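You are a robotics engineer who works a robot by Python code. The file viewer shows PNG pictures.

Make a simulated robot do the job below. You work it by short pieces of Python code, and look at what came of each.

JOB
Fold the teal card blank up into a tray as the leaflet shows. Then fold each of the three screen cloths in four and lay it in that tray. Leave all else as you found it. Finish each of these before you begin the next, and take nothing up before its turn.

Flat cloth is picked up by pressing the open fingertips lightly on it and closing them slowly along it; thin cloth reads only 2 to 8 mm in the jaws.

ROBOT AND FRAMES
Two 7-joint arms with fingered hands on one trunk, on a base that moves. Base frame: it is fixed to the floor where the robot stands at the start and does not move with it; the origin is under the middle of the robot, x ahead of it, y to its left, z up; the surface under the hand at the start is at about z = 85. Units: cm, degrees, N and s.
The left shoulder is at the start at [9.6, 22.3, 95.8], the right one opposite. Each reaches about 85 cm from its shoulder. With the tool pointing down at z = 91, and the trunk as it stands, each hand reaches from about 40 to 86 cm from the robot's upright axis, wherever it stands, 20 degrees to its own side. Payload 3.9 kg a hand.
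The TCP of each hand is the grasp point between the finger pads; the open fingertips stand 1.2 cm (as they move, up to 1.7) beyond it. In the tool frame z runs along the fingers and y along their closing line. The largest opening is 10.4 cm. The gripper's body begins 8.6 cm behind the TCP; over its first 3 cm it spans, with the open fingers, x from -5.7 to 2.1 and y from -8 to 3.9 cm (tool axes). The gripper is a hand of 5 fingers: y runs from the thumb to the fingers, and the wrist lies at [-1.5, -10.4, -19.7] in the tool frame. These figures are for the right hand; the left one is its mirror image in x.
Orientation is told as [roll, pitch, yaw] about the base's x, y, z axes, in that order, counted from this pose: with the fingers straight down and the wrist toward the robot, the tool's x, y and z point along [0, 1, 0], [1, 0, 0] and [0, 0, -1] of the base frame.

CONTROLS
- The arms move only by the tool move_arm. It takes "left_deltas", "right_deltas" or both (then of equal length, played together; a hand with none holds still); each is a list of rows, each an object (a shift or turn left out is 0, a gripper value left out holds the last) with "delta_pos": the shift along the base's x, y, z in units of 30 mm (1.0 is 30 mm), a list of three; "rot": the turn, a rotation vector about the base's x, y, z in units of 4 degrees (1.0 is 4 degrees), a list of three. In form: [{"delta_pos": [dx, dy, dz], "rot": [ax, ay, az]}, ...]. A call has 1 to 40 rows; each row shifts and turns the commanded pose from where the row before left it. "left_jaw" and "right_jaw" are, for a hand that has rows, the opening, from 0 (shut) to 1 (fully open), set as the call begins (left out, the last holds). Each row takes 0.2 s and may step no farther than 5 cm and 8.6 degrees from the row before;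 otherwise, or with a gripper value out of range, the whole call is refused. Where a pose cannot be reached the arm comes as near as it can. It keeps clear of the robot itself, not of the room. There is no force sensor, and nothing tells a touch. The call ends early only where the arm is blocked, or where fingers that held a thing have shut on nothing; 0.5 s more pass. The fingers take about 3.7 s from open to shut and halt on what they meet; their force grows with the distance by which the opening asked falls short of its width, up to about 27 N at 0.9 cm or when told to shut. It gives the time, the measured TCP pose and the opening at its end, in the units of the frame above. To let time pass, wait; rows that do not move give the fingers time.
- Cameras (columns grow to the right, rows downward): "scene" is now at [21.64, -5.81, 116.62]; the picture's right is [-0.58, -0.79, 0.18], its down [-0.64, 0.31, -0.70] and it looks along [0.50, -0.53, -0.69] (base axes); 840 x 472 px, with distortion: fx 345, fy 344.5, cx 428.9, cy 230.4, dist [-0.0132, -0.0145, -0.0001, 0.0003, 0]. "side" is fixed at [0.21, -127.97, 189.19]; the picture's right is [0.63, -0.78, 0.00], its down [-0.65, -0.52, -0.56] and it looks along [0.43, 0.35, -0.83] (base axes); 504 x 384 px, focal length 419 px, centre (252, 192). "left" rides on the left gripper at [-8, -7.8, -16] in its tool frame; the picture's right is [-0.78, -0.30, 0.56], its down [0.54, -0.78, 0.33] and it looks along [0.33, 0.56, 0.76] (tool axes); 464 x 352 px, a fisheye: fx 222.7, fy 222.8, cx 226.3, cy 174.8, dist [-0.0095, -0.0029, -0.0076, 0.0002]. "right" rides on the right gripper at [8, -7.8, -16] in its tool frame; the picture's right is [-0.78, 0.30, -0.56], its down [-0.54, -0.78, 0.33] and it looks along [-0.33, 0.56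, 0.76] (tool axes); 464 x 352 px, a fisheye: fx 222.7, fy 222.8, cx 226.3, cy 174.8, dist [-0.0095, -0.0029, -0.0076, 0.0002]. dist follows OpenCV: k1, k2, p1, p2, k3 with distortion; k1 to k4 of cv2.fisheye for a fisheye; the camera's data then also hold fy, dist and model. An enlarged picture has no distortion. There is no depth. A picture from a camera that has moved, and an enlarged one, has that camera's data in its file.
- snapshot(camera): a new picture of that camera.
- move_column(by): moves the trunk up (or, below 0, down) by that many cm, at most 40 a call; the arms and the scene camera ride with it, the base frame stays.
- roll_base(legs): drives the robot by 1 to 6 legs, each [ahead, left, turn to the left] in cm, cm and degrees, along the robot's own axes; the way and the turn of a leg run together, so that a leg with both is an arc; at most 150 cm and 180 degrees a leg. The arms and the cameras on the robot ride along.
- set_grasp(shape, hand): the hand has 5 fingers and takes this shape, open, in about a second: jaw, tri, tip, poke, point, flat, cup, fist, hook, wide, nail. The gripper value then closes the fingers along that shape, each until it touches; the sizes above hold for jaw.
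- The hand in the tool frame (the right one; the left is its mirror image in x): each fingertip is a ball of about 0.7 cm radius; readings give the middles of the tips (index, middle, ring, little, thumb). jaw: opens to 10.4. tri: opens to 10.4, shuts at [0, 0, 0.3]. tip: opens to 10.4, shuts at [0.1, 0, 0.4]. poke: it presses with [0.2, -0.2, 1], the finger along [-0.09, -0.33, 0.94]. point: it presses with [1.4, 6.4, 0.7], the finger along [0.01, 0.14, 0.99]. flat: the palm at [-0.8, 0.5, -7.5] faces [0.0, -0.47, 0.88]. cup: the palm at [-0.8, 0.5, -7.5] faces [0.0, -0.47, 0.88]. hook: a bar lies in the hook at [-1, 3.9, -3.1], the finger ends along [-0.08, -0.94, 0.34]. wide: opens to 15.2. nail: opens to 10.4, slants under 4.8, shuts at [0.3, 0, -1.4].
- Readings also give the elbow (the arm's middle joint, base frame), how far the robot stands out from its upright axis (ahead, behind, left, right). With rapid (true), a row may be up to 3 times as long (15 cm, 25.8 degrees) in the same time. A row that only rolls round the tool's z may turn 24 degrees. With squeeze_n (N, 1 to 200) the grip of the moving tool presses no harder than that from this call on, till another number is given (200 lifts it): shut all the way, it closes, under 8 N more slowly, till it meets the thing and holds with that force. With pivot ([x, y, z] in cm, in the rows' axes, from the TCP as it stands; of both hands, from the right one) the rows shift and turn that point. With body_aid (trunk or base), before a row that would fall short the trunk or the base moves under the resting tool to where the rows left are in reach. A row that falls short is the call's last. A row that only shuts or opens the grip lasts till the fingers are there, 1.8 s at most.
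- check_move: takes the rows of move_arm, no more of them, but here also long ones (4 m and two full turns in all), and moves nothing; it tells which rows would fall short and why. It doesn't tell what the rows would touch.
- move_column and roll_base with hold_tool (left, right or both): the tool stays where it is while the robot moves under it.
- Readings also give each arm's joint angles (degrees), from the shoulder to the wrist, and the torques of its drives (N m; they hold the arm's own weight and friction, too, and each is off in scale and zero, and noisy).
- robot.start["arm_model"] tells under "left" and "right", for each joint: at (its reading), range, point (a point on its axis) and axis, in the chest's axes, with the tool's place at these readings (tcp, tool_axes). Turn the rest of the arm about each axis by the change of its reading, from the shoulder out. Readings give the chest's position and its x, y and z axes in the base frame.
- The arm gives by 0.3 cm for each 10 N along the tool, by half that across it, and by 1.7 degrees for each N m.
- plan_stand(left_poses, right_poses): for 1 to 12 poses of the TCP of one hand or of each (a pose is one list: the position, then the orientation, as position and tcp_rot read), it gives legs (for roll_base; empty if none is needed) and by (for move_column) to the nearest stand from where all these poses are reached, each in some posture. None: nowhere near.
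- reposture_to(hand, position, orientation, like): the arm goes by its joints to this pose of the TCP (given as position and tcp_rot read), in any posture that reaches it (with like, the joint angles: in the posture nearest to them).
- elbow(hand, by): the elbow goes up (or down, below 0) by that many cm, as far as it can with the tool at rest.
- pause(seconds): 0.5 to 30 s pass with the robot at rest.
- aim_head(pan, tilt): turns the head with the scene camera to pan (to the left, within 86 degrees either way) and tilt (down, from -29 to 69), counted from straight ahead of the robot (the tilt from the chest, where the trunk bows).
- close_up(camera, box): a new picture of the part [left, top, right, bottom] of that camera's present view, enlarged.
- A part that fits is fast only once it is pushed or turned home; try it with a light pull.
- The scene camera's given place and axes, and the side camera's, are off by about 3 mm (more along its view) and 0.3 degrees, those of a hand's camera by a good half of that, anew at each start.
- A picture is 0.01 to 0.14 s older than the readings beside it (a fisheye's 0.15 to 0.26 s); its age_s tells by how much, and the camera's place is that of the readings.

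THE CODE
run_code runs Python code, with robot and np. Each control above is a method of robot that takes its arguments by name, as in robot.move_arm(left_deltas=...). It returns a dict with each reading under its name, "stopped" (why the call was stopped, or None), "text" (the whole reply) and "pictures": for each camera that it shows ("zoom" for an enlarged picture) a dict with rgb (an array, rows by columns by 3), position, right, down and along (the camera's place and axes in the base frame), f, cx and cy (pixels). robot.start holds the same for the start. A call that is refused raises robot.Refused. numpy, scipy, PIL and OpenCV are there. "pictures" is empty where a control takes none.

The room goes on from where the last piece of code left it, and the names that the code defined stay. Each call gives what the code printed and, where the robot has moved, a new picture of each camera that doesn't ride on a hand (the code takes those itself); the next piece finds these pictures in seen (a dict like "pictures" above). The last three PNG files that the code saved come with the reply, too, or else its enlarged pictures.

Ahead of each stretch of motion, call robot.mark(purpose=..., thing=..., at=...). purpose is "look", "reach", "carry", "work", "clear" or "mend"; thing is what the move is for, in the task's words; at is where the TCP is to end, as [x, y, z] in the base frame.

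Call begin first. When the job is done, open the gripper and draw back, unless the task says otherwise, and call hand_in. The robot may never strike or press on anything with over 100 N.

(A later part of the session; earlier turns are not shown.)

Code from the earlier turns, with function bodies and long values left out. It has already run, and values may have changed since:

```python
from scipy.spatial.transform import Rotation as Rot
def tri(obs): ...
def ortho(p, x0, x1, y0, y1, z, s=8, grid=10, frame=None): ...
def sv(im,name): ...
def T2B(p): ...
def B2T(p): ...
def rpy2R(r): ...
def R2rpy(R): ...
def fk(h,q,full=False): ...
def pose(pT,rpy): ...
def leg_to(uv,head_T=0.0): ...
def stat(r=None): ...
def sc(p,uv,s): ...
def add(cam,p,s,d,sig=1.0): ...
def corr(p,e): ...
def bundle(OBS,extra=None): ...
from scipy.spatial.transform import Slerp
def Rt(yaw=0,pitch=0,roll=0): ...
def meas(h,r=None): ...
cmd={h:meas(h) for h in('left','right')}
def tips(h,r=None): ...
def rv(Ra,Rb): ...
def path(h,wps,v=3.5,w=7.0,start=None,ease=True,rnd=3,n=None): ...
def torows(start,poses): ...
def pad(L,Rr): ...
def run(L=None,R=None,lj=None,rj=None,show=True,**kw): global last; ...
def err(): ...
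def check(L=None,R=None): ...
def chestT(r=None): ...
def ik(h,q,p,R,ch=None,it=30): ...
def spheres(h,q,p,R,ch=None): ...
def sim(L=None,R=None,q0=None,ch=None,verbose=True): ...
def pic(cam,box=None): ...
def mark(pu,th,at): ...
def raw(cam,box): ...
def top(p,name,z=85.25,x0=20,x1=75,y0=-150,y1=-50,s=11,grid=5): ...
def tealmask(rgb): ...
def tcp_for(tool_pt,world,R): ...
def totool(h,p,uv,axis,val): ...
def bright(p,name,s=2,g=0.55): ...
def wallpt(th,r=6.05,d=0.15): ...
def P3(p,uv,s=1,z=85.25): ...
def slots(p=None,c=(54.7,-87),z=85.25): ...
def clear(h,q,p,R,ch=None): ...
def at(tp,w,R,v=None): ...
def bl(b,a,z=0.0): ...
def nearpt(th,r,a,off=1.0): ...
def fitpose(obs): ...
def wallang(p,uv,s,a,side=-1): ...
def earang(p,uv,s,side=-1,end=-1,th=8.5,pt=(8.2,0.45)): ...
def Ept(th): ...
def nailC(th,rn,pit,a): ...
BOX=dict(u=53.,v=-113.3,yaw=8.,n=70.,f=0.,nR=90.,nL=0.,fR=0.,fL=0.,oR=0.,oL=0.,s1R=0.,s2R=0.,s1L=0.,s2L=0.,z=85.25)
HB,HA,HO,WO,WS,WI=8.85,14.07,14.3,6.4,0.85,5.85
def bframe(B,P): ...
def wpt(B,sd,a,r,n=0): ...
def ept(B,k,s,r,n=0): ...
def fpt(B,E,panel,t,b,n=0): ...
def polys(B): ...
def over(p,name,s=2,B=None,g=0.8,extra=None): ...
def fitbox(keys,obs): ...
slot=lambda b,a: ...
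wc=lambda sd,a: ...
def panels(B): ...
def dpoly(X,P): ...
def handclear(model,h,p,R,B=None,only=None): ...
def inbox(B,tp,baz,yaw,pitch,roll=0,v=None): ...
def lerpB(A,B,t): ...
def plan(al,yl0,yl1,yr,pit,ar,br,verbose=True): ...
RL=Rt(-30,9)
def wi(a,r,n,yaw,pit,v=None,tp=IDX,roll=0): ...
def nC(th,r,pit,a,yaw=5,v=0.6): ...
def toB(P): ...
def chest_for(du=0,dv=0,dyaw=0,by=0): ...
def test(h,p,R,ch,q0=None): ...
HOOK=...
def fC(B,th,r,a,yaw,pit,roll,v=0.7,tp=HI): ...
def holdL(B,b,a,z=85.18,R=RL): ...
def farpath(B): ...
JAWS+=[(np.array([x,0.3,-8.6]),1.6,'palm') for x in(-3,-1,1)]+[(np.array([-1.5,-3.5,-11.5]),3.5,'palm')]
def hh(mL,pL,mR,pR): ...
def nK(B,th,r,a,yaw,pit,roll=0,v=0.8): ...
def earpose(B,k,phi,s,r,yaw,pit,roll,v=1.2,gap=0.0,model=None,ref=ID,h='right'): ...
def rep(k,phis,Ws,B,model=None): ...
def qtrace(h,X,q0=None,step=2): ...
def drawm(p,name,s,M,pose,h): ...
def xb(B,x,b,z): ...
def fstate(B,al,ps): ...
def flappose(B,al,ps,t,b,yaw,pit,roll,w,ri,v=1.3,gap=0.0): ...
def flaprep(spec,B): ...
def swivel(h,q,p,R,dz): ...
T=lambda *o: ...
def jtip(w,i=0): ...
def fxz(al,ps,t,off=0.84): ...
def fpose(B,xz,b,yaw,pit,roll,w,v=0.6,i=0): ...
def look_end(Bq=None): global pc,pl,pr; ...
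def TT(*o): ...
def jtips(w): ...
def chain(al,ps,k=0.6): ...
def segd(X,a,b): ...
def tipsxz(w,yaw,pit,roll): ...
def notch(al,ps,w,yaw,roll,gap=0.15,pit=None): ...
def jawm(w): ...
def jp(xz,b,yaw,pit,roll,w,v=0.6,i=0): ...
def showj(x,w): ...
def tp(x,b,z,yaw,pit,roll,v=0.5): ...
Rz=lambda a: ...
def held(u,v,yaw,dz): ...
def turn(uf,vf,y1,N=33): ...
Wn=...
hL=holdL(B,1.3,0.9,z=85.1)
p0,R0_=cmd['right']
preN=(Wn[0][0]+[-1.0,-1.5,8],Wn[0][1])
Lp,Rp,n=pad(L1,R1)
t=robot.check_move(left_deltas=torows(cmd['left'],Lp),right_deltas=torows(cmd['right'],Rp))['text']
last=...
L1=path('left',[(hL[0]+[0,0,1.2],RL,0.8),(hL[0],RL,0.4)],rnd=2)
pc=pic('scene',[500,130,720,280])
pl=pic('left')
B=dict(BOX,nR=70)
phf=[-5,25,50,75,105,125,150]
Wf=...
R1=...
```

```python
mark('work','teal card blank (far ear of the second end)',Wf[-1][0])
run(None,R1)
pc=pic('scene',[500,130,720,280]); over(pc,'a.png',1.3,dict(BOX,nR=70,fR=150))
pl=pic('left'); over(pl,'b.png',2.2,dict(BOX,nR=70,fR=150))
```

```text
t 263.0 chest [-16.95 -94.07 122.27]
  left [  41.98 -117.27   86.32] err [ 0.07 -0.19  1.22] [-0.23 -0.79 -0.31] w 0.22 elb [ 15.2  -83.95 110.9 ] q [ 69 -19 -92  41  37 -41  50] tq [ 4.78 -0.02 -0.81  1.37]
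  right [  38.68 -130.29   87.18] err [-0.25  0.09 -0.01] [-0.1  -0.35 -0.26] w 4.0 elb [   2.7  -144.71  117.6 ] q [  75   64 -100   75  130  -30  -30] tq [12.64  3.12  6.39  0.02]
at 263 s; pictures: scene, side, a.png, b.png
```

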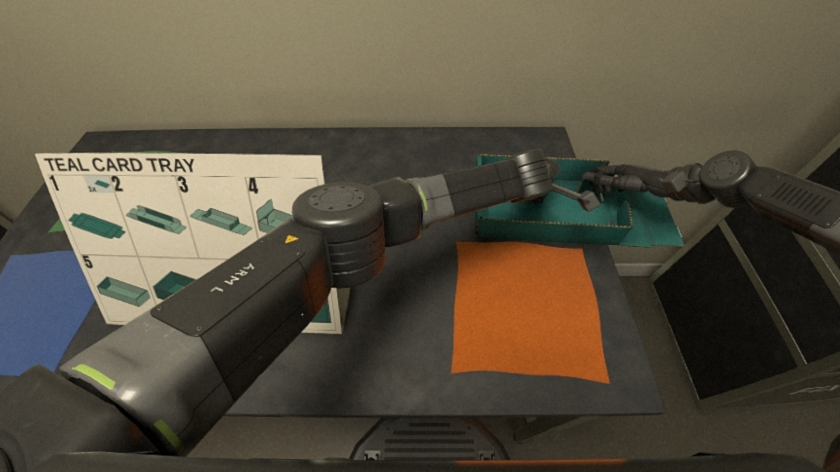

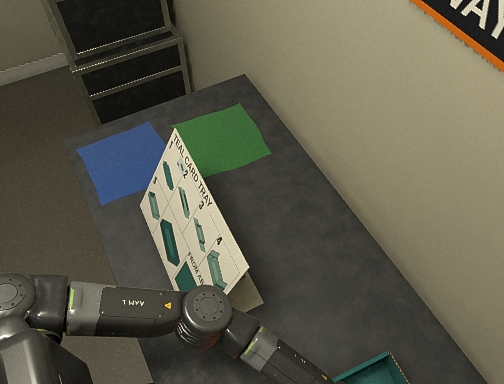

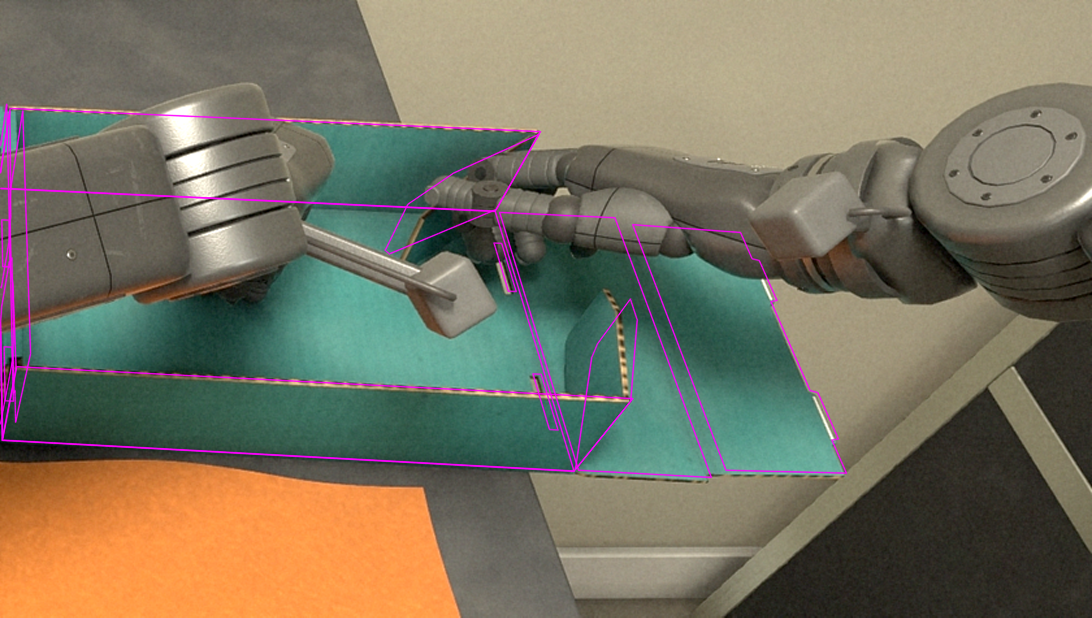

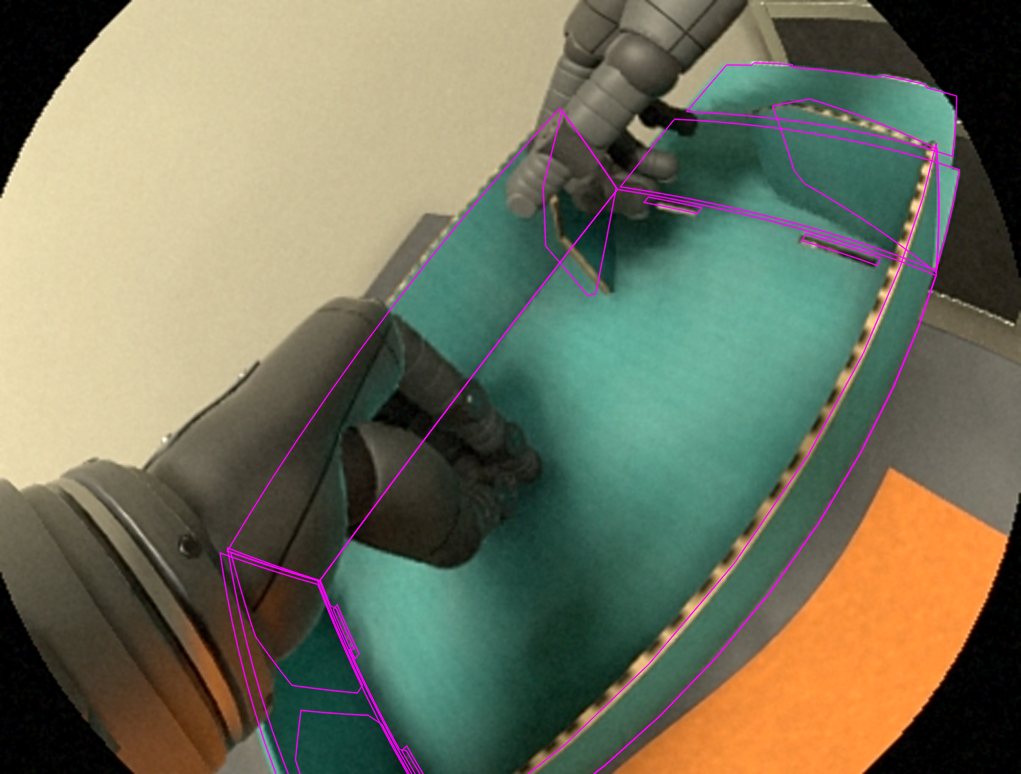

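```python
BOX.update(nR=76,fR=78); B=dict(BOX)
spec=[(-4,0,1.5,-6.2,12,17,0,10.4,6),(15,10,1.8,-6.2,16,17,0,10.4,6),(38,20,2.5,-6,27,18,0,10.4,6),(63,27,3,-5,41,22,-3,8.5,3),(87,32,3.2,-4.3,56,27,-6,6,0)]
WA=flaprep(spec,B)
w0=(WA[0][0]+[-6,0,-0.8],WA[0][1])
print(w0[0])
Ra=path('right',[(Wf[4][0]+[-0.6,-0.3,1.4],Wf[4][1],1.5),(np.array([36.0,-137.5,92.5]),Rt(12,2,15),2.2),(np.array([28,-141.5,92.]),Rt(10,9,8),3.0),(w0[0]+[-1,-0.5,7],Rt(8,15,2),3.0),(w0[0],w0[1],2.5)],rnd=3)
for i,x in enumerate(Ra): print(i,x[0],handclear(HOOK,'right',x[0],x[1],B))
q=qtrace('right',Ra,step=3)
Rb=path('right',WA,start=w0,rnd=2)
Rc=path('right',[jp(fxz(90,55,5.0),-3.0,66,24,-4,6.5),jp(fxz(90,80,5.2),-2.5,75,16,-2,7),jp(fxz(90,115,5.2),-2.2,83,5,0,7),tp(0.5,-2.3,3,90,1,0),tp(0.5,-2.3,4,90,12,0)],start=Rb[-1][:2],rnd=2)
qtrace('right',Rb+Rc,q0=q,step=6)
q2=swivel('right',q,w0[0],w0[1],-12); print(q2); qtrace('right',Rb+Rc,q0=q2,step=6)
```

```text
(-4, 0) [  28.64 -141.75   74.75] thumb [-15.4 -10.9 -12.6] idx [-4.4 -8.  -9.1] iPIP [-6.2 -8.4 -5.1] {'oR': (2.18, 'idxP'), 'iR': (0.29, 'ringP')}
(15, 10) [  28.63 -143.44   79.88] thumb [-15.2 -13.   -7.4] idx [-4.4 -9.3 -4. ] iPIP [-6.2 -9.9  0.1] {'iR': (0.29, 'idxP')}
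(38, 20) [  29.36 -142.4    85.7 ] thumb [-14.2 -12.9  -1.7] idx [-4.3 -7.2  1.9] iPIP [-6.  -8.1  5.9] {'oR': (1.58, 'idxD'), 'iR': (0.3, 'idxP')}
(63, 27) [  30.76 -139.74   91.44] thumb [-11.4 -10.6   4. ] idx [-4.7 -4.1  7.7] iPIP [-6.1 -5.  11.5] {'oR': (1.6, 'idxT'), 'iR': (0.3, 'idxT')}
(87, 32) [  33.23 -134.9    94.43] thumb [-7.6 -5.3  7.2] idx [-4.3  0.6 10.5] iPIP [-5.2 -0.1 14.4] {'iR': (0.28, 'idxT')}
[  22.64 -141.75   73.95]
0 [  38.75 -130.8    87.35] {'base': (2.19, 'ring0.0'), 'f': (1.51, 'ring2.0'), 'fR': (-0.44, 'ring2.0'), 'oR': (2.19, 'ring0.0')}
1 [  38.39 -131.63   87.67] {'f': (1.97, 'ring2.0'), 'fR': (-0.81, 'ring1.3'), 'oR': (2.49, 'ring0.0')}
2 [  37.85 -132.88   88.15] {'fR': (-0.17, 'mid1.7')}
3 [  37.32 -134.16   88.96] {'nR': (2.35, 'idx0.0'), 'fR': (-0.63, 'mid1.0')}
4 [  36.8  -135.46   90.14] {'nR': (2.42, 'idx0.0'), 'fR': (0.99, 'mid1.0')}
5 [  35.95 -136.79   91.4 ] {}
6 [  34.42 -138.1    92.12] {}
7 [  32.21 -139.4    92.26] {}
8 [  29.77 -140.55   91.81] {}
9 [  27.71 -141.33   90.59] {}
10 [  26.03 -141.73   88.58] {}
11 [  24.59 -141.9    86.08] {}
12 [  23.15 -142.07   83.58] {'iR': (1.53, 'mid1.0')}
13 [  22.28 -142.13   81.13] {'iR': (1.97, 'mid1.7')}
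14 [  21.99 -142.08   78.71] {'iR': (2.25, 'mid2.0')}
15 [  22.3  -141.92   76.33] {}
16 [  22.52 -141.8    74.74] {}
17 [  22.64 -141.75   73.95] {}
0 [ 74  64 -99  73 132 -32 -32] 0.0 [   3 -145  117]
3 [  77   68 -100   74  131  -34  -30] 0.0 [   1 -146  119]
6 [  84   77 -104   84  119  -32  -20] 0.0 [  -4 -148  121]
9 [  82   91 -108   97  112  -19  -22] 0.0 [ -12 -149  122]
12 [ 115   95 -145  100  154   -2  -72] 1.9 [ -14 -149  120]
15 [ 130  111 -145  101  153    0  -88] 22.8 [ -20 -147  114]
17 [ 133  116 -145  100  151   -1  -92] 26.0 [ -22 -146  112]
0 [ 134  115 -145  100  152    0  -92] 26.5 [ -21 -146  112]
6 [ 138  107 -145   99  149   -1  -82] 29.3 [ -17 -148  115]
12 [  43   84  -80   85  162  -15 -104] 2.6 [  -9 -148  118]
18 [ 21  85 -46  86 157 -29 -90] 0.0 [ -10 -149  119]
24 [ 30  77 -44  83 149 -43 -91] 0.0 [  -8 -148  116]
30 [ 42  69 -48  75 137 -57 -85] 0.0 [  -3 -146  113]
36 [ 57  56 -57  60 120 -75 -85] 0.0 [   4 -142  112]
42 [ 62  49 -62  51 112 -82 -91] 0.0 [   7 -140  112]
46 [  62   46  -58   38  118  -90 -102] 0.0 [   9 -138  112]
[ 133.26  116.08 -145.     99.99  151.5    -0.78  -92.21]
0 [ 134  115 -145  100  152    0  -92] 26.5 [ -21 -146  112]
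6 [ 138  107 -145   99  149   -1  -82] 29.3 [ -17 -148  115]
12 [  43   84  -80   85  162  -15 -104] 2.6 [  -9 -148  118]
18 [ 21  85 -46  86 157 -29 -90] 0.0 [ -10 -149  119]
24 [ 30  77 -44  83 149 -43 -91] 0.0 [  -8 -148  116]
30 [ 42  69 -48  75 137 -57 -85] 0.0 [  -3 -146  113]
36 [ 57  56 -57  60 120 -75 -85] 0.0 [   4 -142  112]
42 [ 62  49 -62  51 112 -82 -91] 0.0 [   7 -140  112]
46 [  62   46  -58   38  118  -90 -102] 0.0 [   9 -138  112]
at 263 s; pictures: none, as the robot has not moved
```

```python
Ra=path('right',[(Wf[4][0]+[-0.6,-0.3,1.4],Wf[4][1],1.5),(np.array([36.0,-137.5,92.5]),Rt(12,2,15),2.2),(np.array([26.5,-141.5,92.]),Rt(10,9,8),3.0),(np.array([21.0,-142.2,84]),Rt(8,14,3),3.0),(w0[0],w0[1],2.5)],rnd=3)
print([handclear(HOOK,'right',x[0],x[1],B) for x in Ra[5:]])
for dz in (-8,-12):
    q2=swivel('right',last['right_joint angles'],*cmd['right'],dz); print(dz,q2); q=qtrace('right',Ra,q0=q2,step=3); qtrace('right',Rb+Rc,q0=q,step=6)
    sim(None,Ra+Rb+Rc,q0={'right':q2})
```

```text
[{}, {}, {}, {}, {}, {}, {}, {}, {}, {}, {'iR': (2.38, 'mid2.0')}, {}, {}, {}]
-8 [ 42.88  58.41 -48.42  72.6  100.03 -46.81 -19.86]
0 [ 43  59 -48  73 100 -47 -20] 0.0 [   0 -143  110]
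3 [ 42  63 -47  74 102 -48 -20] 0.0 [  -1 -145  111]
6 [ 39  74 -47  83 101 -44 -13] 0.0 [  -5 -147  115]
9 [ 24  93 -50  98 116 -20 -23] 0.0 [ -12 -149  123]
12 [  75   96 -115  103  162   -2  -77] 0.0 [ -15 -149  122]
15 [ 125  107 -145  102  160    0  -91] 18.9 [ -19 -148  116]
18 [ 133  116 -145  100  157   -1  -98] 26.0 [ -22 -146  112]
0 [ 134  115 -145  100  158    0  -98] 26.5 [ -21 -146  112]
6 [ 138  107 -145   99  156   -1  -89] 29.3 [ -17 -148  115]
12 [  43   84  -80   85  162  -15 -104] 2.6 [  -9 -148  118]
18 [ 21  85 -46  86 157 -29 -90] 0.0 [ -10 -149  119]
24 [ 30  77 -44  83 149 -43 -91] 0.0 [  -8 -148  116]
30 [ 42  69 -48  75 137 -57 -85] 0.0 [  -3 -146  113]
36 [ 57  56 -57  60 120 -75 -85] 0.0 [   4 -142  112]
42 [ 62  49 -62  51 112 -82 -91] 0.0 [   7 -140  112]
46 [  62   46  -58   38  118  -90 -102] 0.0 [   9 -138  112]
66 rows {'right -ikerr': (-37.4, 23, ''), 'right elbowbend': (38.0, 65, ''), 'right limit': (2.0, 13, 3), 'right leaflet': (48.9, 0, 'cam'), 'right wall': (25.9, 63, 'wrist'), 'right table': (10.1, 62, 'palm'), 'arms': (7.9, 0, ('cam', 'cam'))}
   right end q [  62   46  -58   38  118  -90 -102] elbow [   8.63 -138.44  111.7 ]
-12 [ 33.56  51.63 -28.28  72.6   87.55 -56.09 -19.08]
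0 [ 33  52 -28  73  88 -56 -19] 0.0 [   0 -141  106]
3 [ 32  57 -26  74  90 -57 -18] 0.0 [  -2 -143  107]
6 [ 25  66 -22  83  90 -54 -12] 0.0 [  -6 -146  110]
9 [ -8  96 -22  98 126 -16 -30] 0.0 [ -11 -149  125]
12 [  76   96 -116  103  162   -2  -78] 0.0 [ -15 -149  122]
15 [ 125  107 -145  102  160    0  -91] 18.9 [ -19 -148  116]
18 [ 133  116 -145  100  157   -1  -98] 26.0 [ -22 -146  112]
0 [ 134  115 -145  100  158    0  -98] 26.5 [ -21 -146  112]
6 [ 138  107 -145   99  156   -1  -89] 29.3 [ -17 -148  115]
12 [  43   84  -80   85  162  -15 -104] 2.6 [  -9 -148  118]
18 [ 21  85 -46  86 157 -29 -90] 0.0 [ -10 -149  119]
24 [ 30  77 -44  83 149 -43 -91] 0.0 [  -8 -148  116]
30 [ 42  69 -48  75 137 -57 -85] 0.0 [  -3 -146  113]
36 [ 57  56 -57  60 120 -75 -85] 0.0 [   4 -142  112]
42 [ 62  49 -62  51 112 -82 -91] 0.0 [   7 -140  112]
46 [  62   46  -58   38  118  -90 -102] 0.0 [   9 -138  112]
66 rows {'right -ikerr': (-37.4, 23, ''), 'right elbowbend': (38.0, 65, ''), 'right limit': (2.0, 12, 5), 'right leaflet': (48.9, 0, 'cam'), 'right wall': (25.9, 63, 'wrist'), 'right table': (10.1, 62, 'palm'), 'arms': (7.9, 0, ('cam', 'cam'))}
   right end q [  62   46  -58   38  118  -90 -102] elbow [   8.63 -138.44  111.7 ]
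at 263 s; pictures: none, as the robot has not moved
```

```python
check(None,Ra); check(None,Ra+Rb)
for dz in (-12,-16,-20):
    q2=swivel('right',last['right_joint angles'],*cmd['right'],dz); print(dz,q2); q=qtrace('right',Ra,q0=q2,step=3)
```

```text
every row is in reach
right fingertips at the last pose, as now bent (base frame): [[0.2, -161.3, 76.6], [0.3, -163.2, 76.1], [-0.9, -164.9, 76.5], [-2.7, -166.1, 77.6], [2.0, -157.6, 79.5]]
every row is in reach
right fingertips at the last pose, as now bent (base frame): [[11.3, -157.3, 97.4], [12.7, -158.7, 97.2], [12.8, -160.7, 97.6], [12.1, -162.9, 98.6], [9.6, -153.3, 100.0]]
-12 [ 33.56  51.63 -28.28  72.6   87.55 -56.09 -19.08]
0 [ 33  52 -28  73  88 -56 -19] 0.0 [   0 -141  106]
3 [ 32  57 -26  74  90 -57 -18] 0.0 [  -2 -143  107]
6 [ 25  66 -22  83  90 -54 -12] 0.0 [  -6 -146  110]
9 [ -8  96 -22  98 126 -16 -30] 0.0 [ -11 -149  125]
12 [  76   96 -116  103  162   -2  -78] 0.0 [ -15 -149  122]
15 [ 125  107 -145  102  160    0  -91] 18.9 [ -19 -148  116]
18 [ 133  116 -145  100  157   -1  -98] 26.0 [ -22 -146  112]
-16 [ 28.73  42.19 -10.22  72.6   74.54 -66.76 -20.98]
0 [ 29  43 -10  73  75 -67 -21] 0.0 [   0 -138  102]
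3 [ 27  47  -7  74  76 -69 -20] 0.0 [  -1 -140  103]
6 [ 19  54  -2  83  76 -68 -14] 0.0 [  -5 -142  105]
9 [-11  57  20  98  78 -58 -16] 0.0 [ -15 -144  105]
12 [-25  46  29 103  74 -49 -26] 0.0 [ -21 -140  102]
15 [-24  39  24  96  74 -39 -38] 0.0 [ -22 -137   99]
18 [-20  35  19  88  77 -34 -48] 0.0 [ -20 -135   97]
-20 [ 29.19  26.19  12.94  72.6   54.13 -82.36 -28.71]
0 [ 29  27  13  73  54 -83 -29] 0.0 [   3 -131   98]
3 [ 28  30  16  74  55 -85 -28] 0.0 [   2 -133   98]
6 [ 24  34  20  83  55 -88 -23] 0.0 [  -1 -135   98]
9 [  6  33  34  98  58 -85 -27] 0.0 [  -9 -135   96]
12 [ -7  24  42 103  59 -75 -39] 0.0 [ -15 -131   93]
15 [ -9  17  42  96  59 -64 -51] 0.0 [ -17 -127   92]
18 [ -7  15  40  88  61 -58 -61] 0.0 [ -16 -126   91]
at 263 s; pictures: scene, side
```

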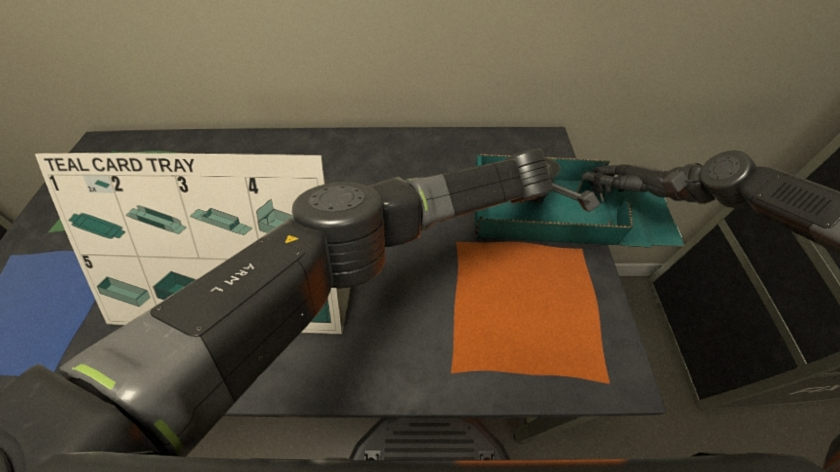

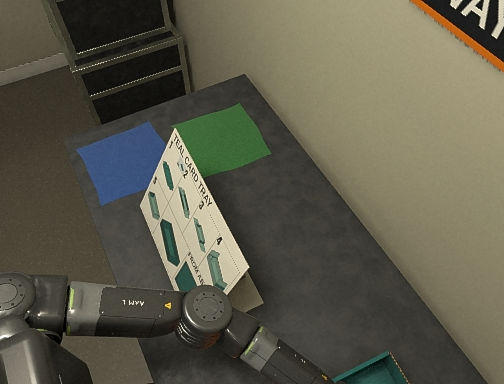

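```python
mark('reach','teal card blank (second end wall)',w0[0])
last=robot.elbow(hand='right',by=-15); err()
q=sim(None,Ra+Rb+Rc)
if last['right_joint angles'][1]<48:
    run(None,Ra)
    last=robot.set_grasp(shape='jaw',hand='right'); err()
    pc=pic('scene',[500,130,720,300]); over(pc,'a.png',1.3)
    pr=pic('right'); over(pr,'b.png',2.2)
```

```text
t 265.5 chest [-17.03 -94.07 122.36]
  left [  41.83 -117.31   86.26] err [-0.07 -0.23  1.16] [-0.32 -0.74 -0.22] w 0.2 elb [ 15.15 -84.09 110.9 ] q [ 68 -19 -92  40  37 -41  50] tq [ 6.29 -0.07 -0.05  0.35]
  right [  38.62 -130.34   87.21] err [-0.31  0.04  0.02] [-0.13 -0.25 -0.16] w 4.0 elb [  -0.28 -139.24  102.7 ] q [ 28  46 -15  74  78 -63 -19] tq [12.71  8.61  4.29  4.32]
66 rows {'right -ikerr': (-0.0, 65, ''), 'right elbowbend': (37.3, 65, ''), 'right limit': (16.2, 65, 6), 'right leaflet': (48.6, 65, 'upper'), 'right wall': (25.9, 63, 'wrist'), 'right table': (10.1, 62, 'palm'), 'arms': (7.9, 0, ('cam', 'cam'))}
   right end q [  54   39  -27   37   92  -99 -100] elbow [   8.91 -136.13  108.49]
t 269.9 chest [-17.1  -94.07 122.36]
  left [  41.94 -117.25   86.35] err [ 0.03 -0.18  1.25] [-0.11 -0.98 -0.27] w 0.31 elb [ 15.15 -84.09 110.9 ] q [ 69 -19 -92  40  37 -41  50] tq [ 4.76 -0.53 -0.22  1.04]
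  right [  22.33 -141.65   74.  ] err [-0.31  0.1   0.05] [ 0.2  -0.07  0.12] w 4.0 elb [ -20.82 -137.22   98.5 ] q [-22  39  16  88  80 -30 -46] tq [2.36 9.62 4.67 5.  ]
t 270.9 chest [-17.11 -94.08 122.36]
  left [  41.94 -117.26   86.35] err [ 0.04 -0.19  1.25] [-0.11 -0.98 -0.27] w 0.31 elb [ 15.15 -84.09 110.9 ] q [ 69 -19 -92  40  37 -41  50] tq [ 4.63 -0.11 -0.7   1.39]
  right [  22.31 -141.63   73.95] err [-0.33  0.12 -0.  ] [ 0.11 -0.09  0.19] w 9.49 elb [ -20.82 -137.22   98.5 ] q [-22  39  16  88  80 -30 -47] tq [2.68 9.51 4.62 4.84]
at 271 s; pictures: scene, side, a.png, b.png
```

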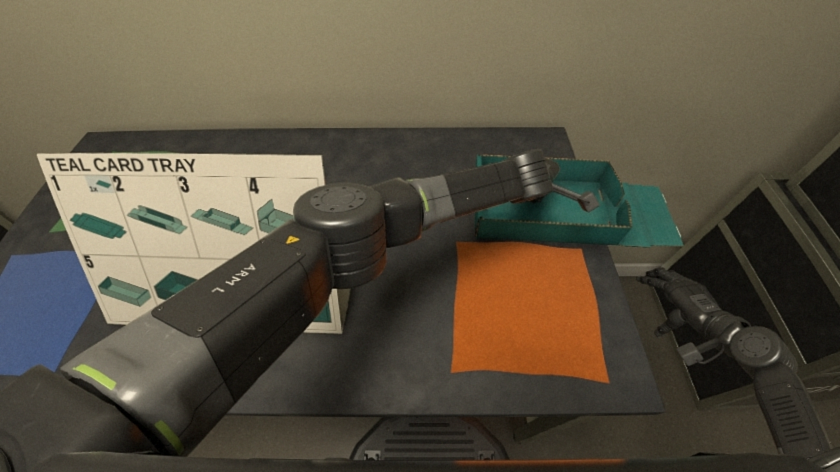

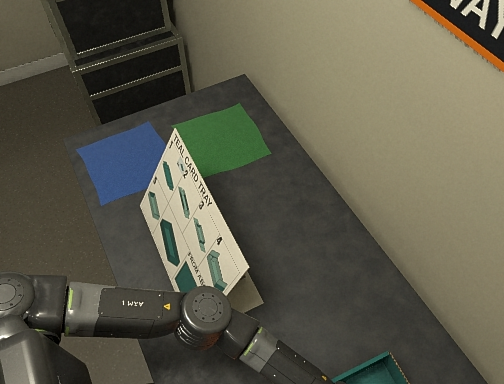

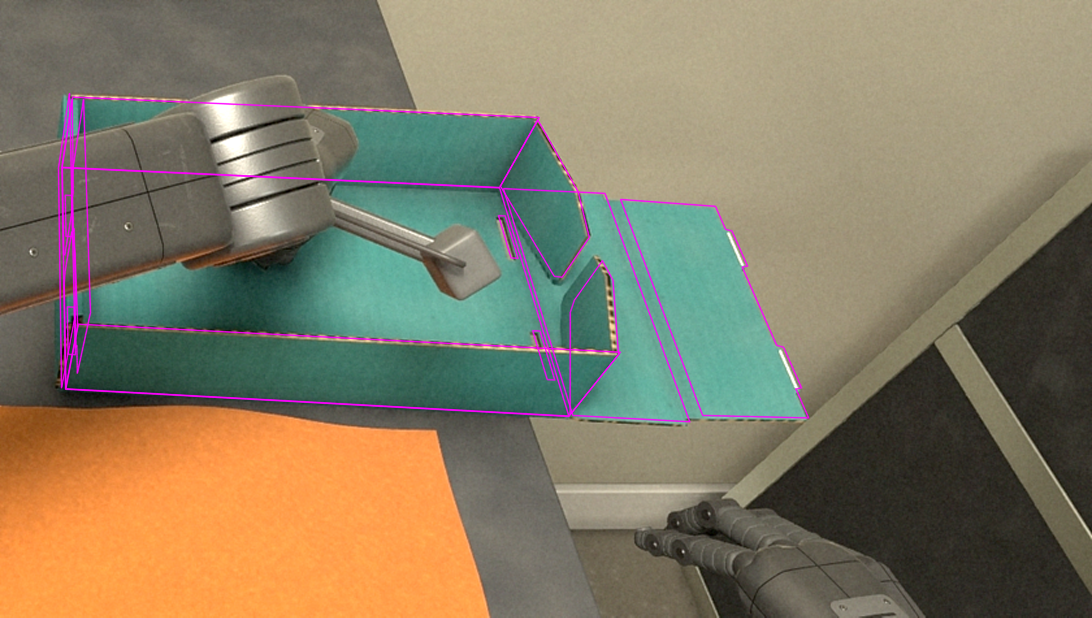

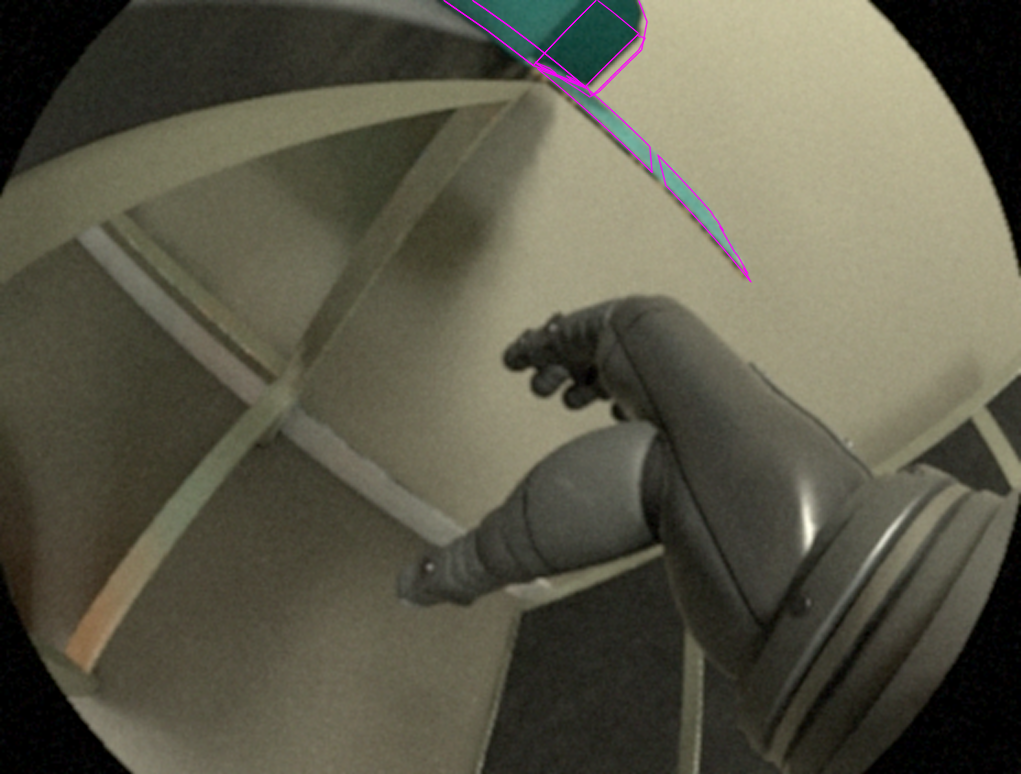

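```python
mark('work','teal card blank (second end wall)',WA[-1][0])
Rb1=path('right',[(WA[0][0]+[-1.0,0,-0.5],WA[0][1],2.0),WA[1],(0.5*(WA[1][0]+WA[2][0]),Slerp([0,1],Rot.from_matrix([WA[1][1],WA[2][1]]))(0.5).as_matrix(),1.2)],rnd=2)
run(None,Rb1,rj=1.0)
Bq=dict(BOX,oR=26,s1R=8,s2R=7)
pc=pic('scene',[560,140,700,270]); over(pc,'a.png',1.3,Bq)
pr=pic('right'); over(pr,'b.png',2.2,Bq)
pl=pic('left',[190,10,450,190]); over(pl,'c.png',1.6,Bq)
```

```text
t 273.7 chest [-17.13 -94.1  122.36]
  left [  41.85 -117.2    86.28] err [-0.05 -0.13  1.18] [-0.06 -0.89 -0.17] w 0.0 elb [ 15.11 -83.99 110.9 ] q [ 68 -19 -92  40  37 -41  50] tq [ 6.38 -0.16 -0.14  0.9 ]
  right [  28.63 -142.87   82.85] err [-0.36  0.05  0.06] [-0.11 -0.35  0.1 ] w 10.22 elb [ -15.14 -141.11  101.3 ] q [-11  49  14  87  86 -42 -47] tq [ 7.24 11.82  5.96  5.49]
at 274 s; pictures: scene, side, a.png, b.png, c.png
```

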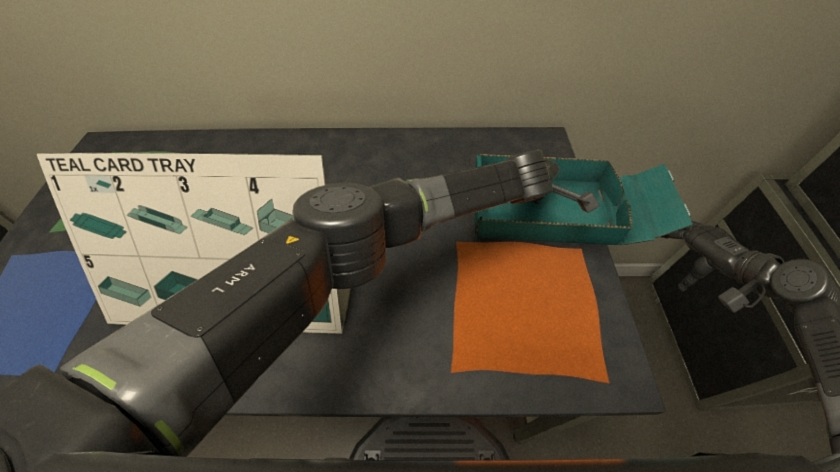

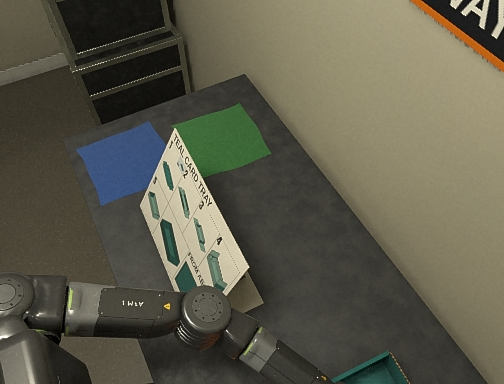

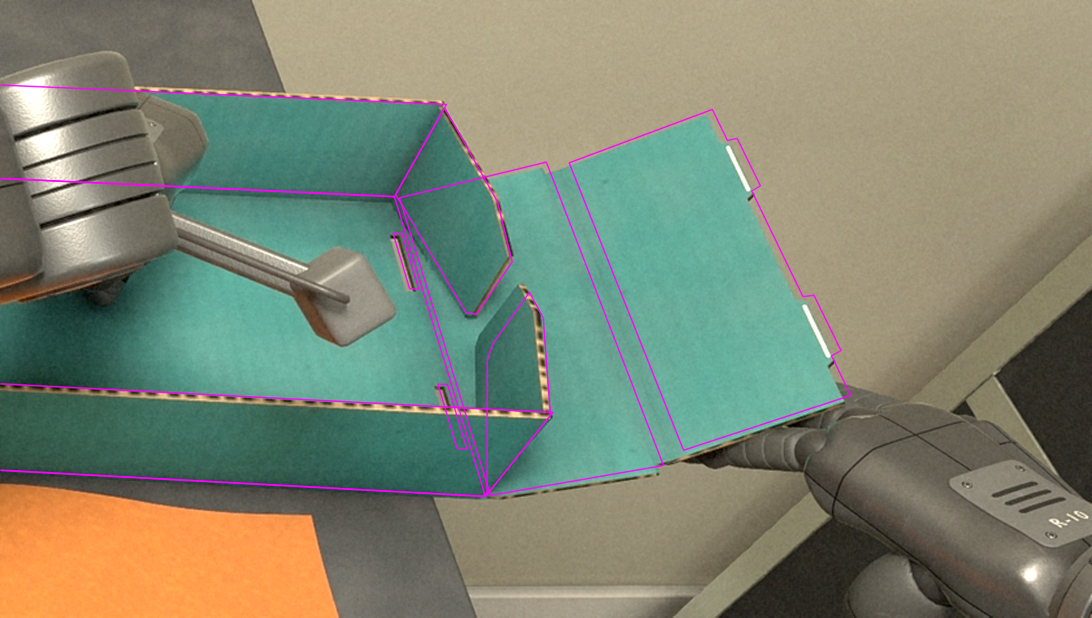

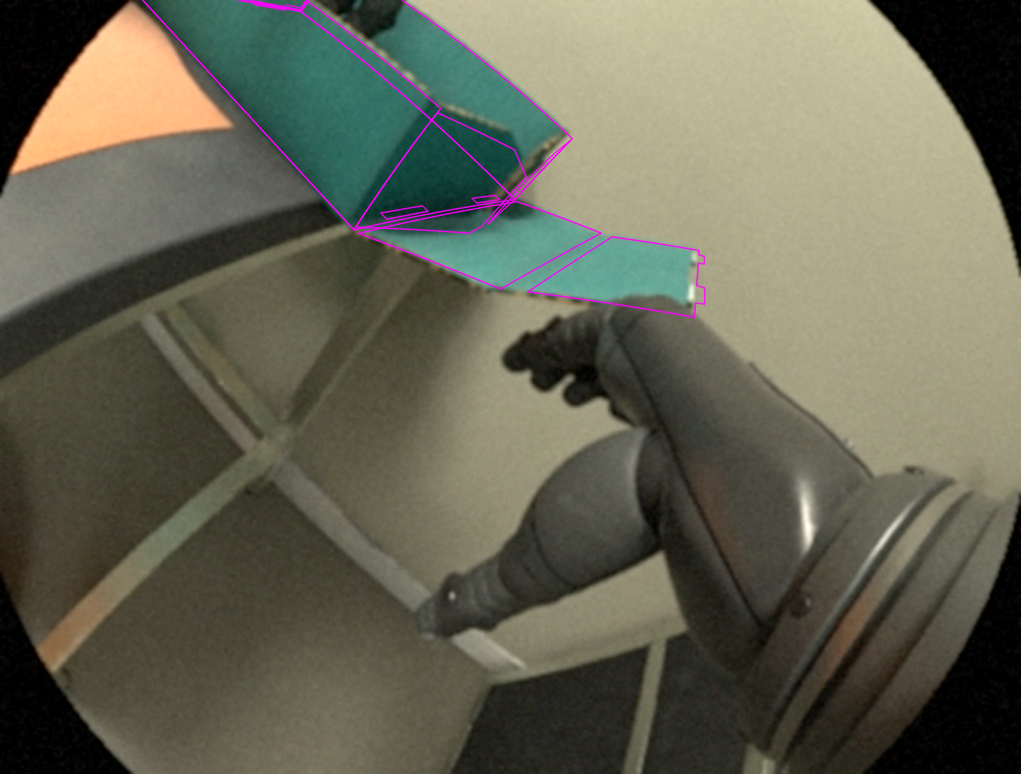

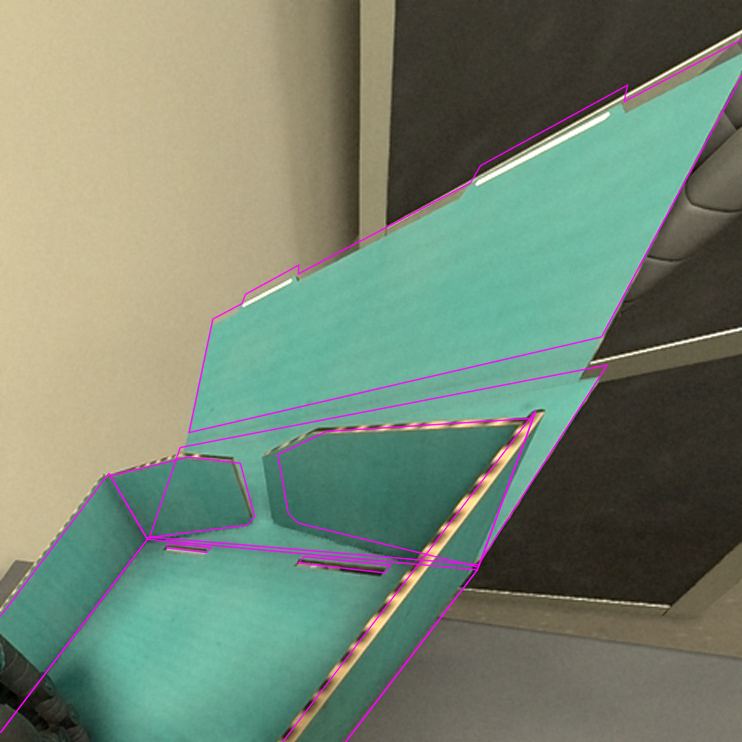

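```python
Rb2=path('right',WA[2:],rnd=2); print(len(Rb2))
run(None,Rb2,rj=0.58)
Bq=dict(BOX,oR=87,s1R=18,s2R=14,nR=88,fR=88)
pc=pic('scene',[560,120,700,260]); over(pc,'a.png',1.3,Bq)
pr=pic('right'); over(pr,'b.png',2.2,Bq)
pl=pic('left',[190,0,450,190]); over(pl,'c.png',1.6,Bq)
print(toB(tips('right'))+[0,HO,0])
```

```text
14
t 277.1 chest [-17.04 -94.13 122.36]
  left [  41.93 -117.28   86.33] err [ 0.02 -0.2   1.23] [-0.23 -0.79 -0.31] w 0.26 elb [ 15.2  -83.95 110.9 ] q [ 69 -19 -92  40  37 -41  50] tq [ 4.69 -0.39 -1.09  0.95]
  right [  32.9  -134.91   94.56] err [-0.33 -0.01  0.13] [ 0.18 -0.25 -0.09] w 5.93 elb [  -7.8 -142.   102.8] q [  9  52   9  84 105 -67 -69] tq [ 8.47 10.21  4.59  4.8 ]
[[-4.75  0.36 10.57]
 [-3.2  -0.48 10.74]
 [-1.97 -1.51 11.33]
 [-1.38 -2.81 12.31]
 [-7.91 -5.37  7.25]]
at 277 s; pictures: scene, side, a.png, b.png, c.png
```

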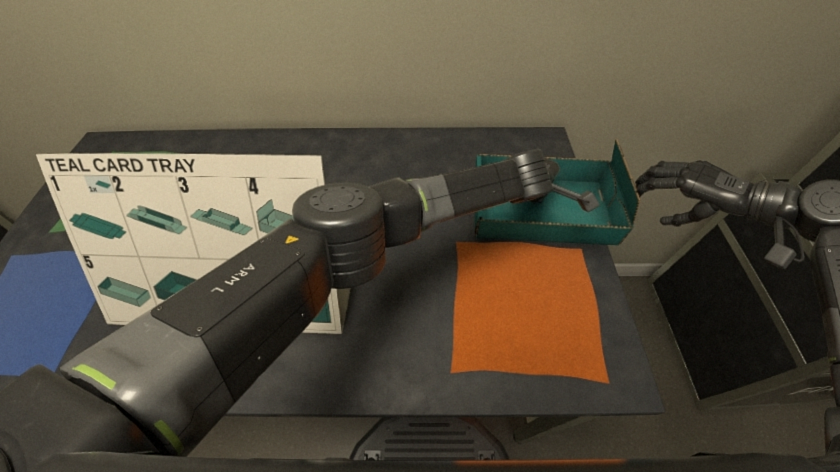

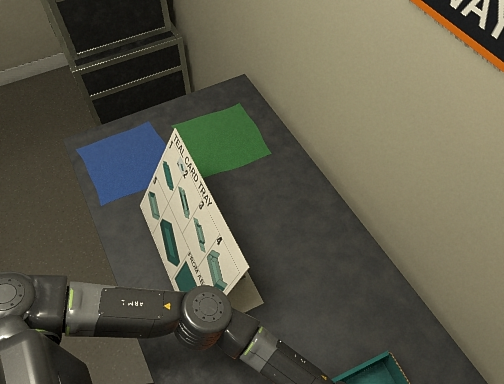

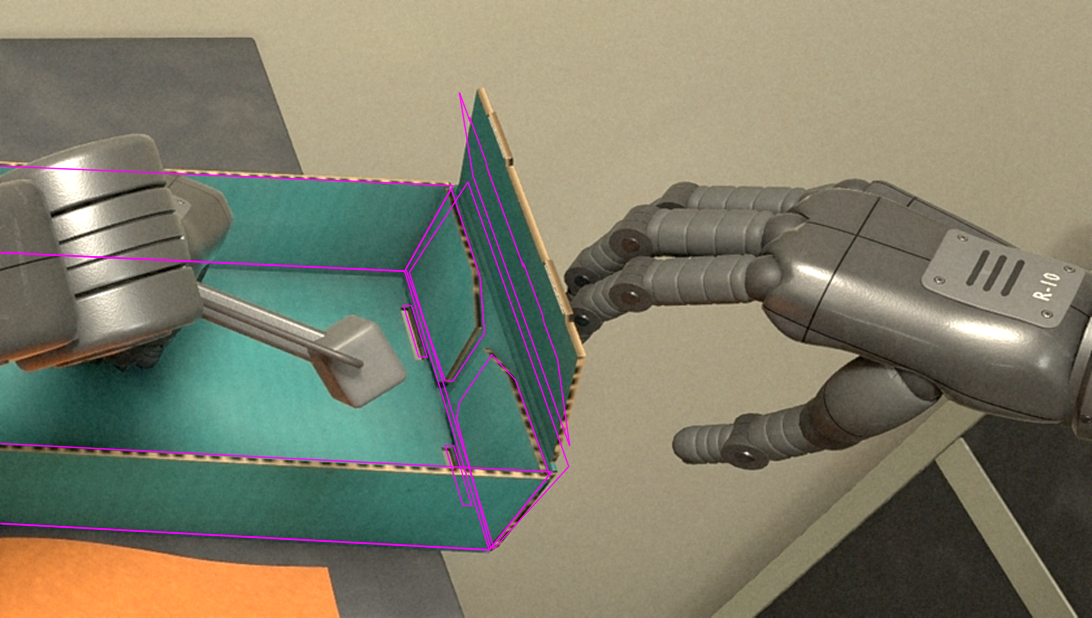

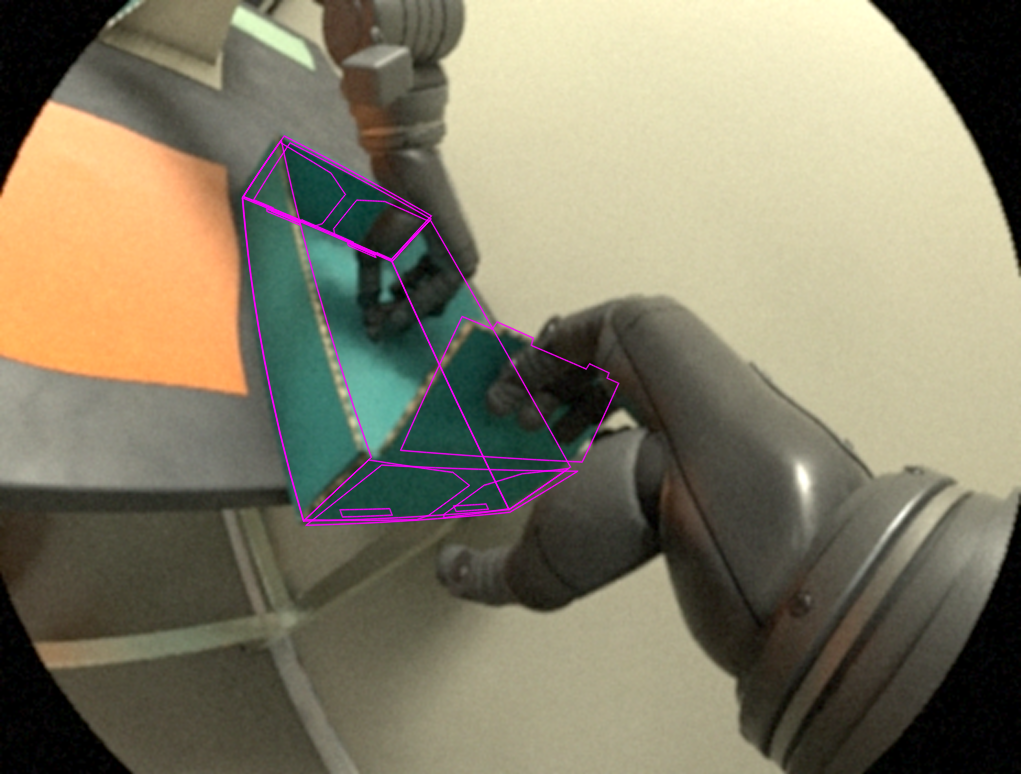

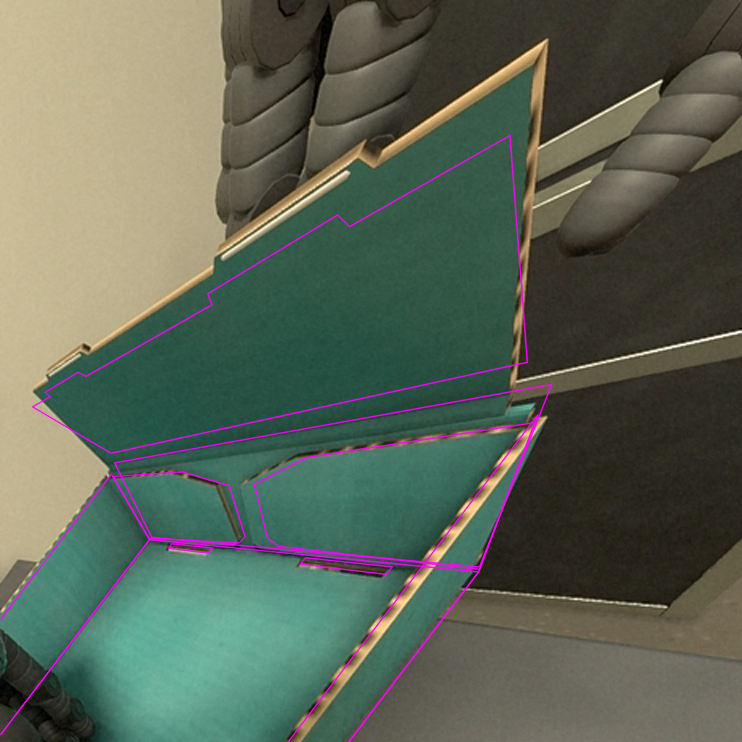

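```python
print(T((pc,(582,357),1.3),(pl,(546,40),1.6)),T((pc,(480,90),1.3),(pl,(35,390),1.6)),T((pc,(553,462),1.3),(pl,(535,405),1.6)))
print(chain(92,14)[0])
OFF=np.array([0.3,-0.02,-0.1])
sp=[(92,28,4.7,-3.8,62,26,-5,6.2),(93,52,5.1,-3.2,69,22,-4,6.5),(93,76,5.2,-2.6,77,15,-2,7),(93,98,5.2,-2.2,83,9,-1,7),(92,116,5.2,-2.0,86,4,0,7)]
WP=[]
for al,ps,t,b,yw,pit,ro,w in sp:
    x=jp(fxz(al,ps,t),b,yw,pit,ro,w,v=0.9); WP.append(x); showj(x,w)
    Bq=dict(BOX,oR=al,s1R=ps*0.52,s2R=ps*0.48,nR=90,fR=90); print('   ',handclear(jawm(w),'right',x[0]-OFF,x[1],Bq),hh(JAWS,meas('left'),jawm(w),x))
Rc=path('right',WP,rnd=2); print(len(Rc)); sim(None,Rc)
```

```text
(array([-8.11,  1.96, 12.74]), array([0.13, 0.13])) (array([ 7.87,  2.09, 12.71]), array([0.1, 0.1])) (array([-8.75,  0.38,  6.49]), array([0.07, 0.07]))
[[ 0.   -0.05]
 [ 0.22  6.35]
 [ 0.38  7.18]
 [ 1.99 12.81]]
[  34.42 -133.73   95.41] [[-3.8, 2.1, 11.6], [-2.4, 1.2, 11.7], [-1.0, 0.3, 12.2], [-0.2, -0.9, 13.5], [-6.6, -4.3, 8.3]]
    {'iR': (0.08, 'idxT')} (np.float64(11.4), 'palm', 'idxT')
[  35.51 -131.75   94.64] [[-3.2, 4.5, 10.6], [-1.7, 3.8, 10.7], [-0.1, 3.1, 11.2], [0.8, 2.1, 12.5], [-5.3, -2.7, 7.7]]
    {'iR': (0.04, 'idxT')} (np.float64(8.9), 'palm', 'idxT')
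[  36.65 -130.85   93.13] [[-2.6, 5.9, 8.7], [-1.0, 5.5, 8.7], [0.7, 5.0, 9.2], [1.8, 4.3, 10.5], [-3.9, -2.3, 6.6]]
    {'nR': (1.99, 'th'), 'oR': (1.88, 'th'), 'iR': (0.01, 'idxT')} (np.float64(7.0), 'palm', 'midD')
[  37.52 -130.54   91.45] [[-2.2, 6.3, 6.6], [-0.5, 6.1, 6.6], [1.2, 5.8, 7.0], [2.4, 5.4, 8.3], [-2.7, -2.1, 5.3]]
    {'nR': (1.61, 'th'), 'oR': (1.65, 'th'), 'iR': (0.0, 'midT')} (np.float64(6.2), 'palm', 'midD')
[  37.92 -130.89   90.18] [[-2.0, 6.0, 4.9], [-0.3, 5.8, 4.9], [1.4, 5.7, 5.3], [2.7, 5.5, 6.6], [-2.0, -2.5, 4.4]]
    {'nR': (2.02, 'th'), 'oR': (1.94, 'th'), 'iR': (-0.03, 'midT')} (np.float64(6.2), 'p', 'ringD')
12
12 rows {'right -ikerr': (-0.0, 11, ''), 'right elbowbend': (49.3, 11, ''), 'right limit': (20.7, 11, 6), 'right leaflet': (48.8, 11, 'upper'), 'right wall': (25.4, 11, 'palm'), 'arms': (10.4, 9, ('cam', 'palm')), 'right table': (12.0, 11, 'palm')}
   right end q [ 52  40 -27  49  87 -94 -88] elbow [   8.13 -136.65  107.96]
at 277 s; pictures: none, as the robot has not moved
```

```python
mark('work','teal card blank (inner wall of the second end)',WP[-1][0])
Rc=path('right',WP[:3],rnd=2)
run(None,Rc,rj=0.66)
Bq=dict(BOX,oR=93,s1R=40,s2R=36,nR=90,fR=90)
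pc=pic('scene',[560,130,700,260]); over(pc,'a.png',1.3,Bq)
pr=pic('right',[110,110,300,290]); bright(pr,'b.png',1.8,0.7)
pl=pic('left',[190,0,450,190]); over(pl,'c.png',1.6,Bq)
print(toB(tips('right'))+[0,HO,0])
```

```text
t 279.4 chest [-16.94 -94.08 122.36]
  left [  42.07 -117.26   86.27] err [ 0.17 -0.19  1.17] [-0.15 -0.84 -0.29] w 0.03 elb [ 15.16 -84.08 110.9 ] q [ 69 -19 -92  40  37 -41  50] tq [ 3.92 -0.49 -0.93  1.36]
  right [  36.33 -130.76   93.24] err [-0.32  0.09  0.11] [ 0.33 -0.3   0.  ] w 7.0 elb [   3.25 -139.36  105.6 ] q [ 40  46 -15  64  97 -88 -78] tq [12.1   7.9   4.13  3.92]
[[-2.61  6.04  8.7 ]
 [-0.96  5.38  8.71]
 [ 0.56  4.88  9.16]
 [ 1.94  4.42 10.6 ]
 [-3.85 -2.18  6.57]]
at 279 s; pictures: scene, side, a.png, b.png, c.png
```

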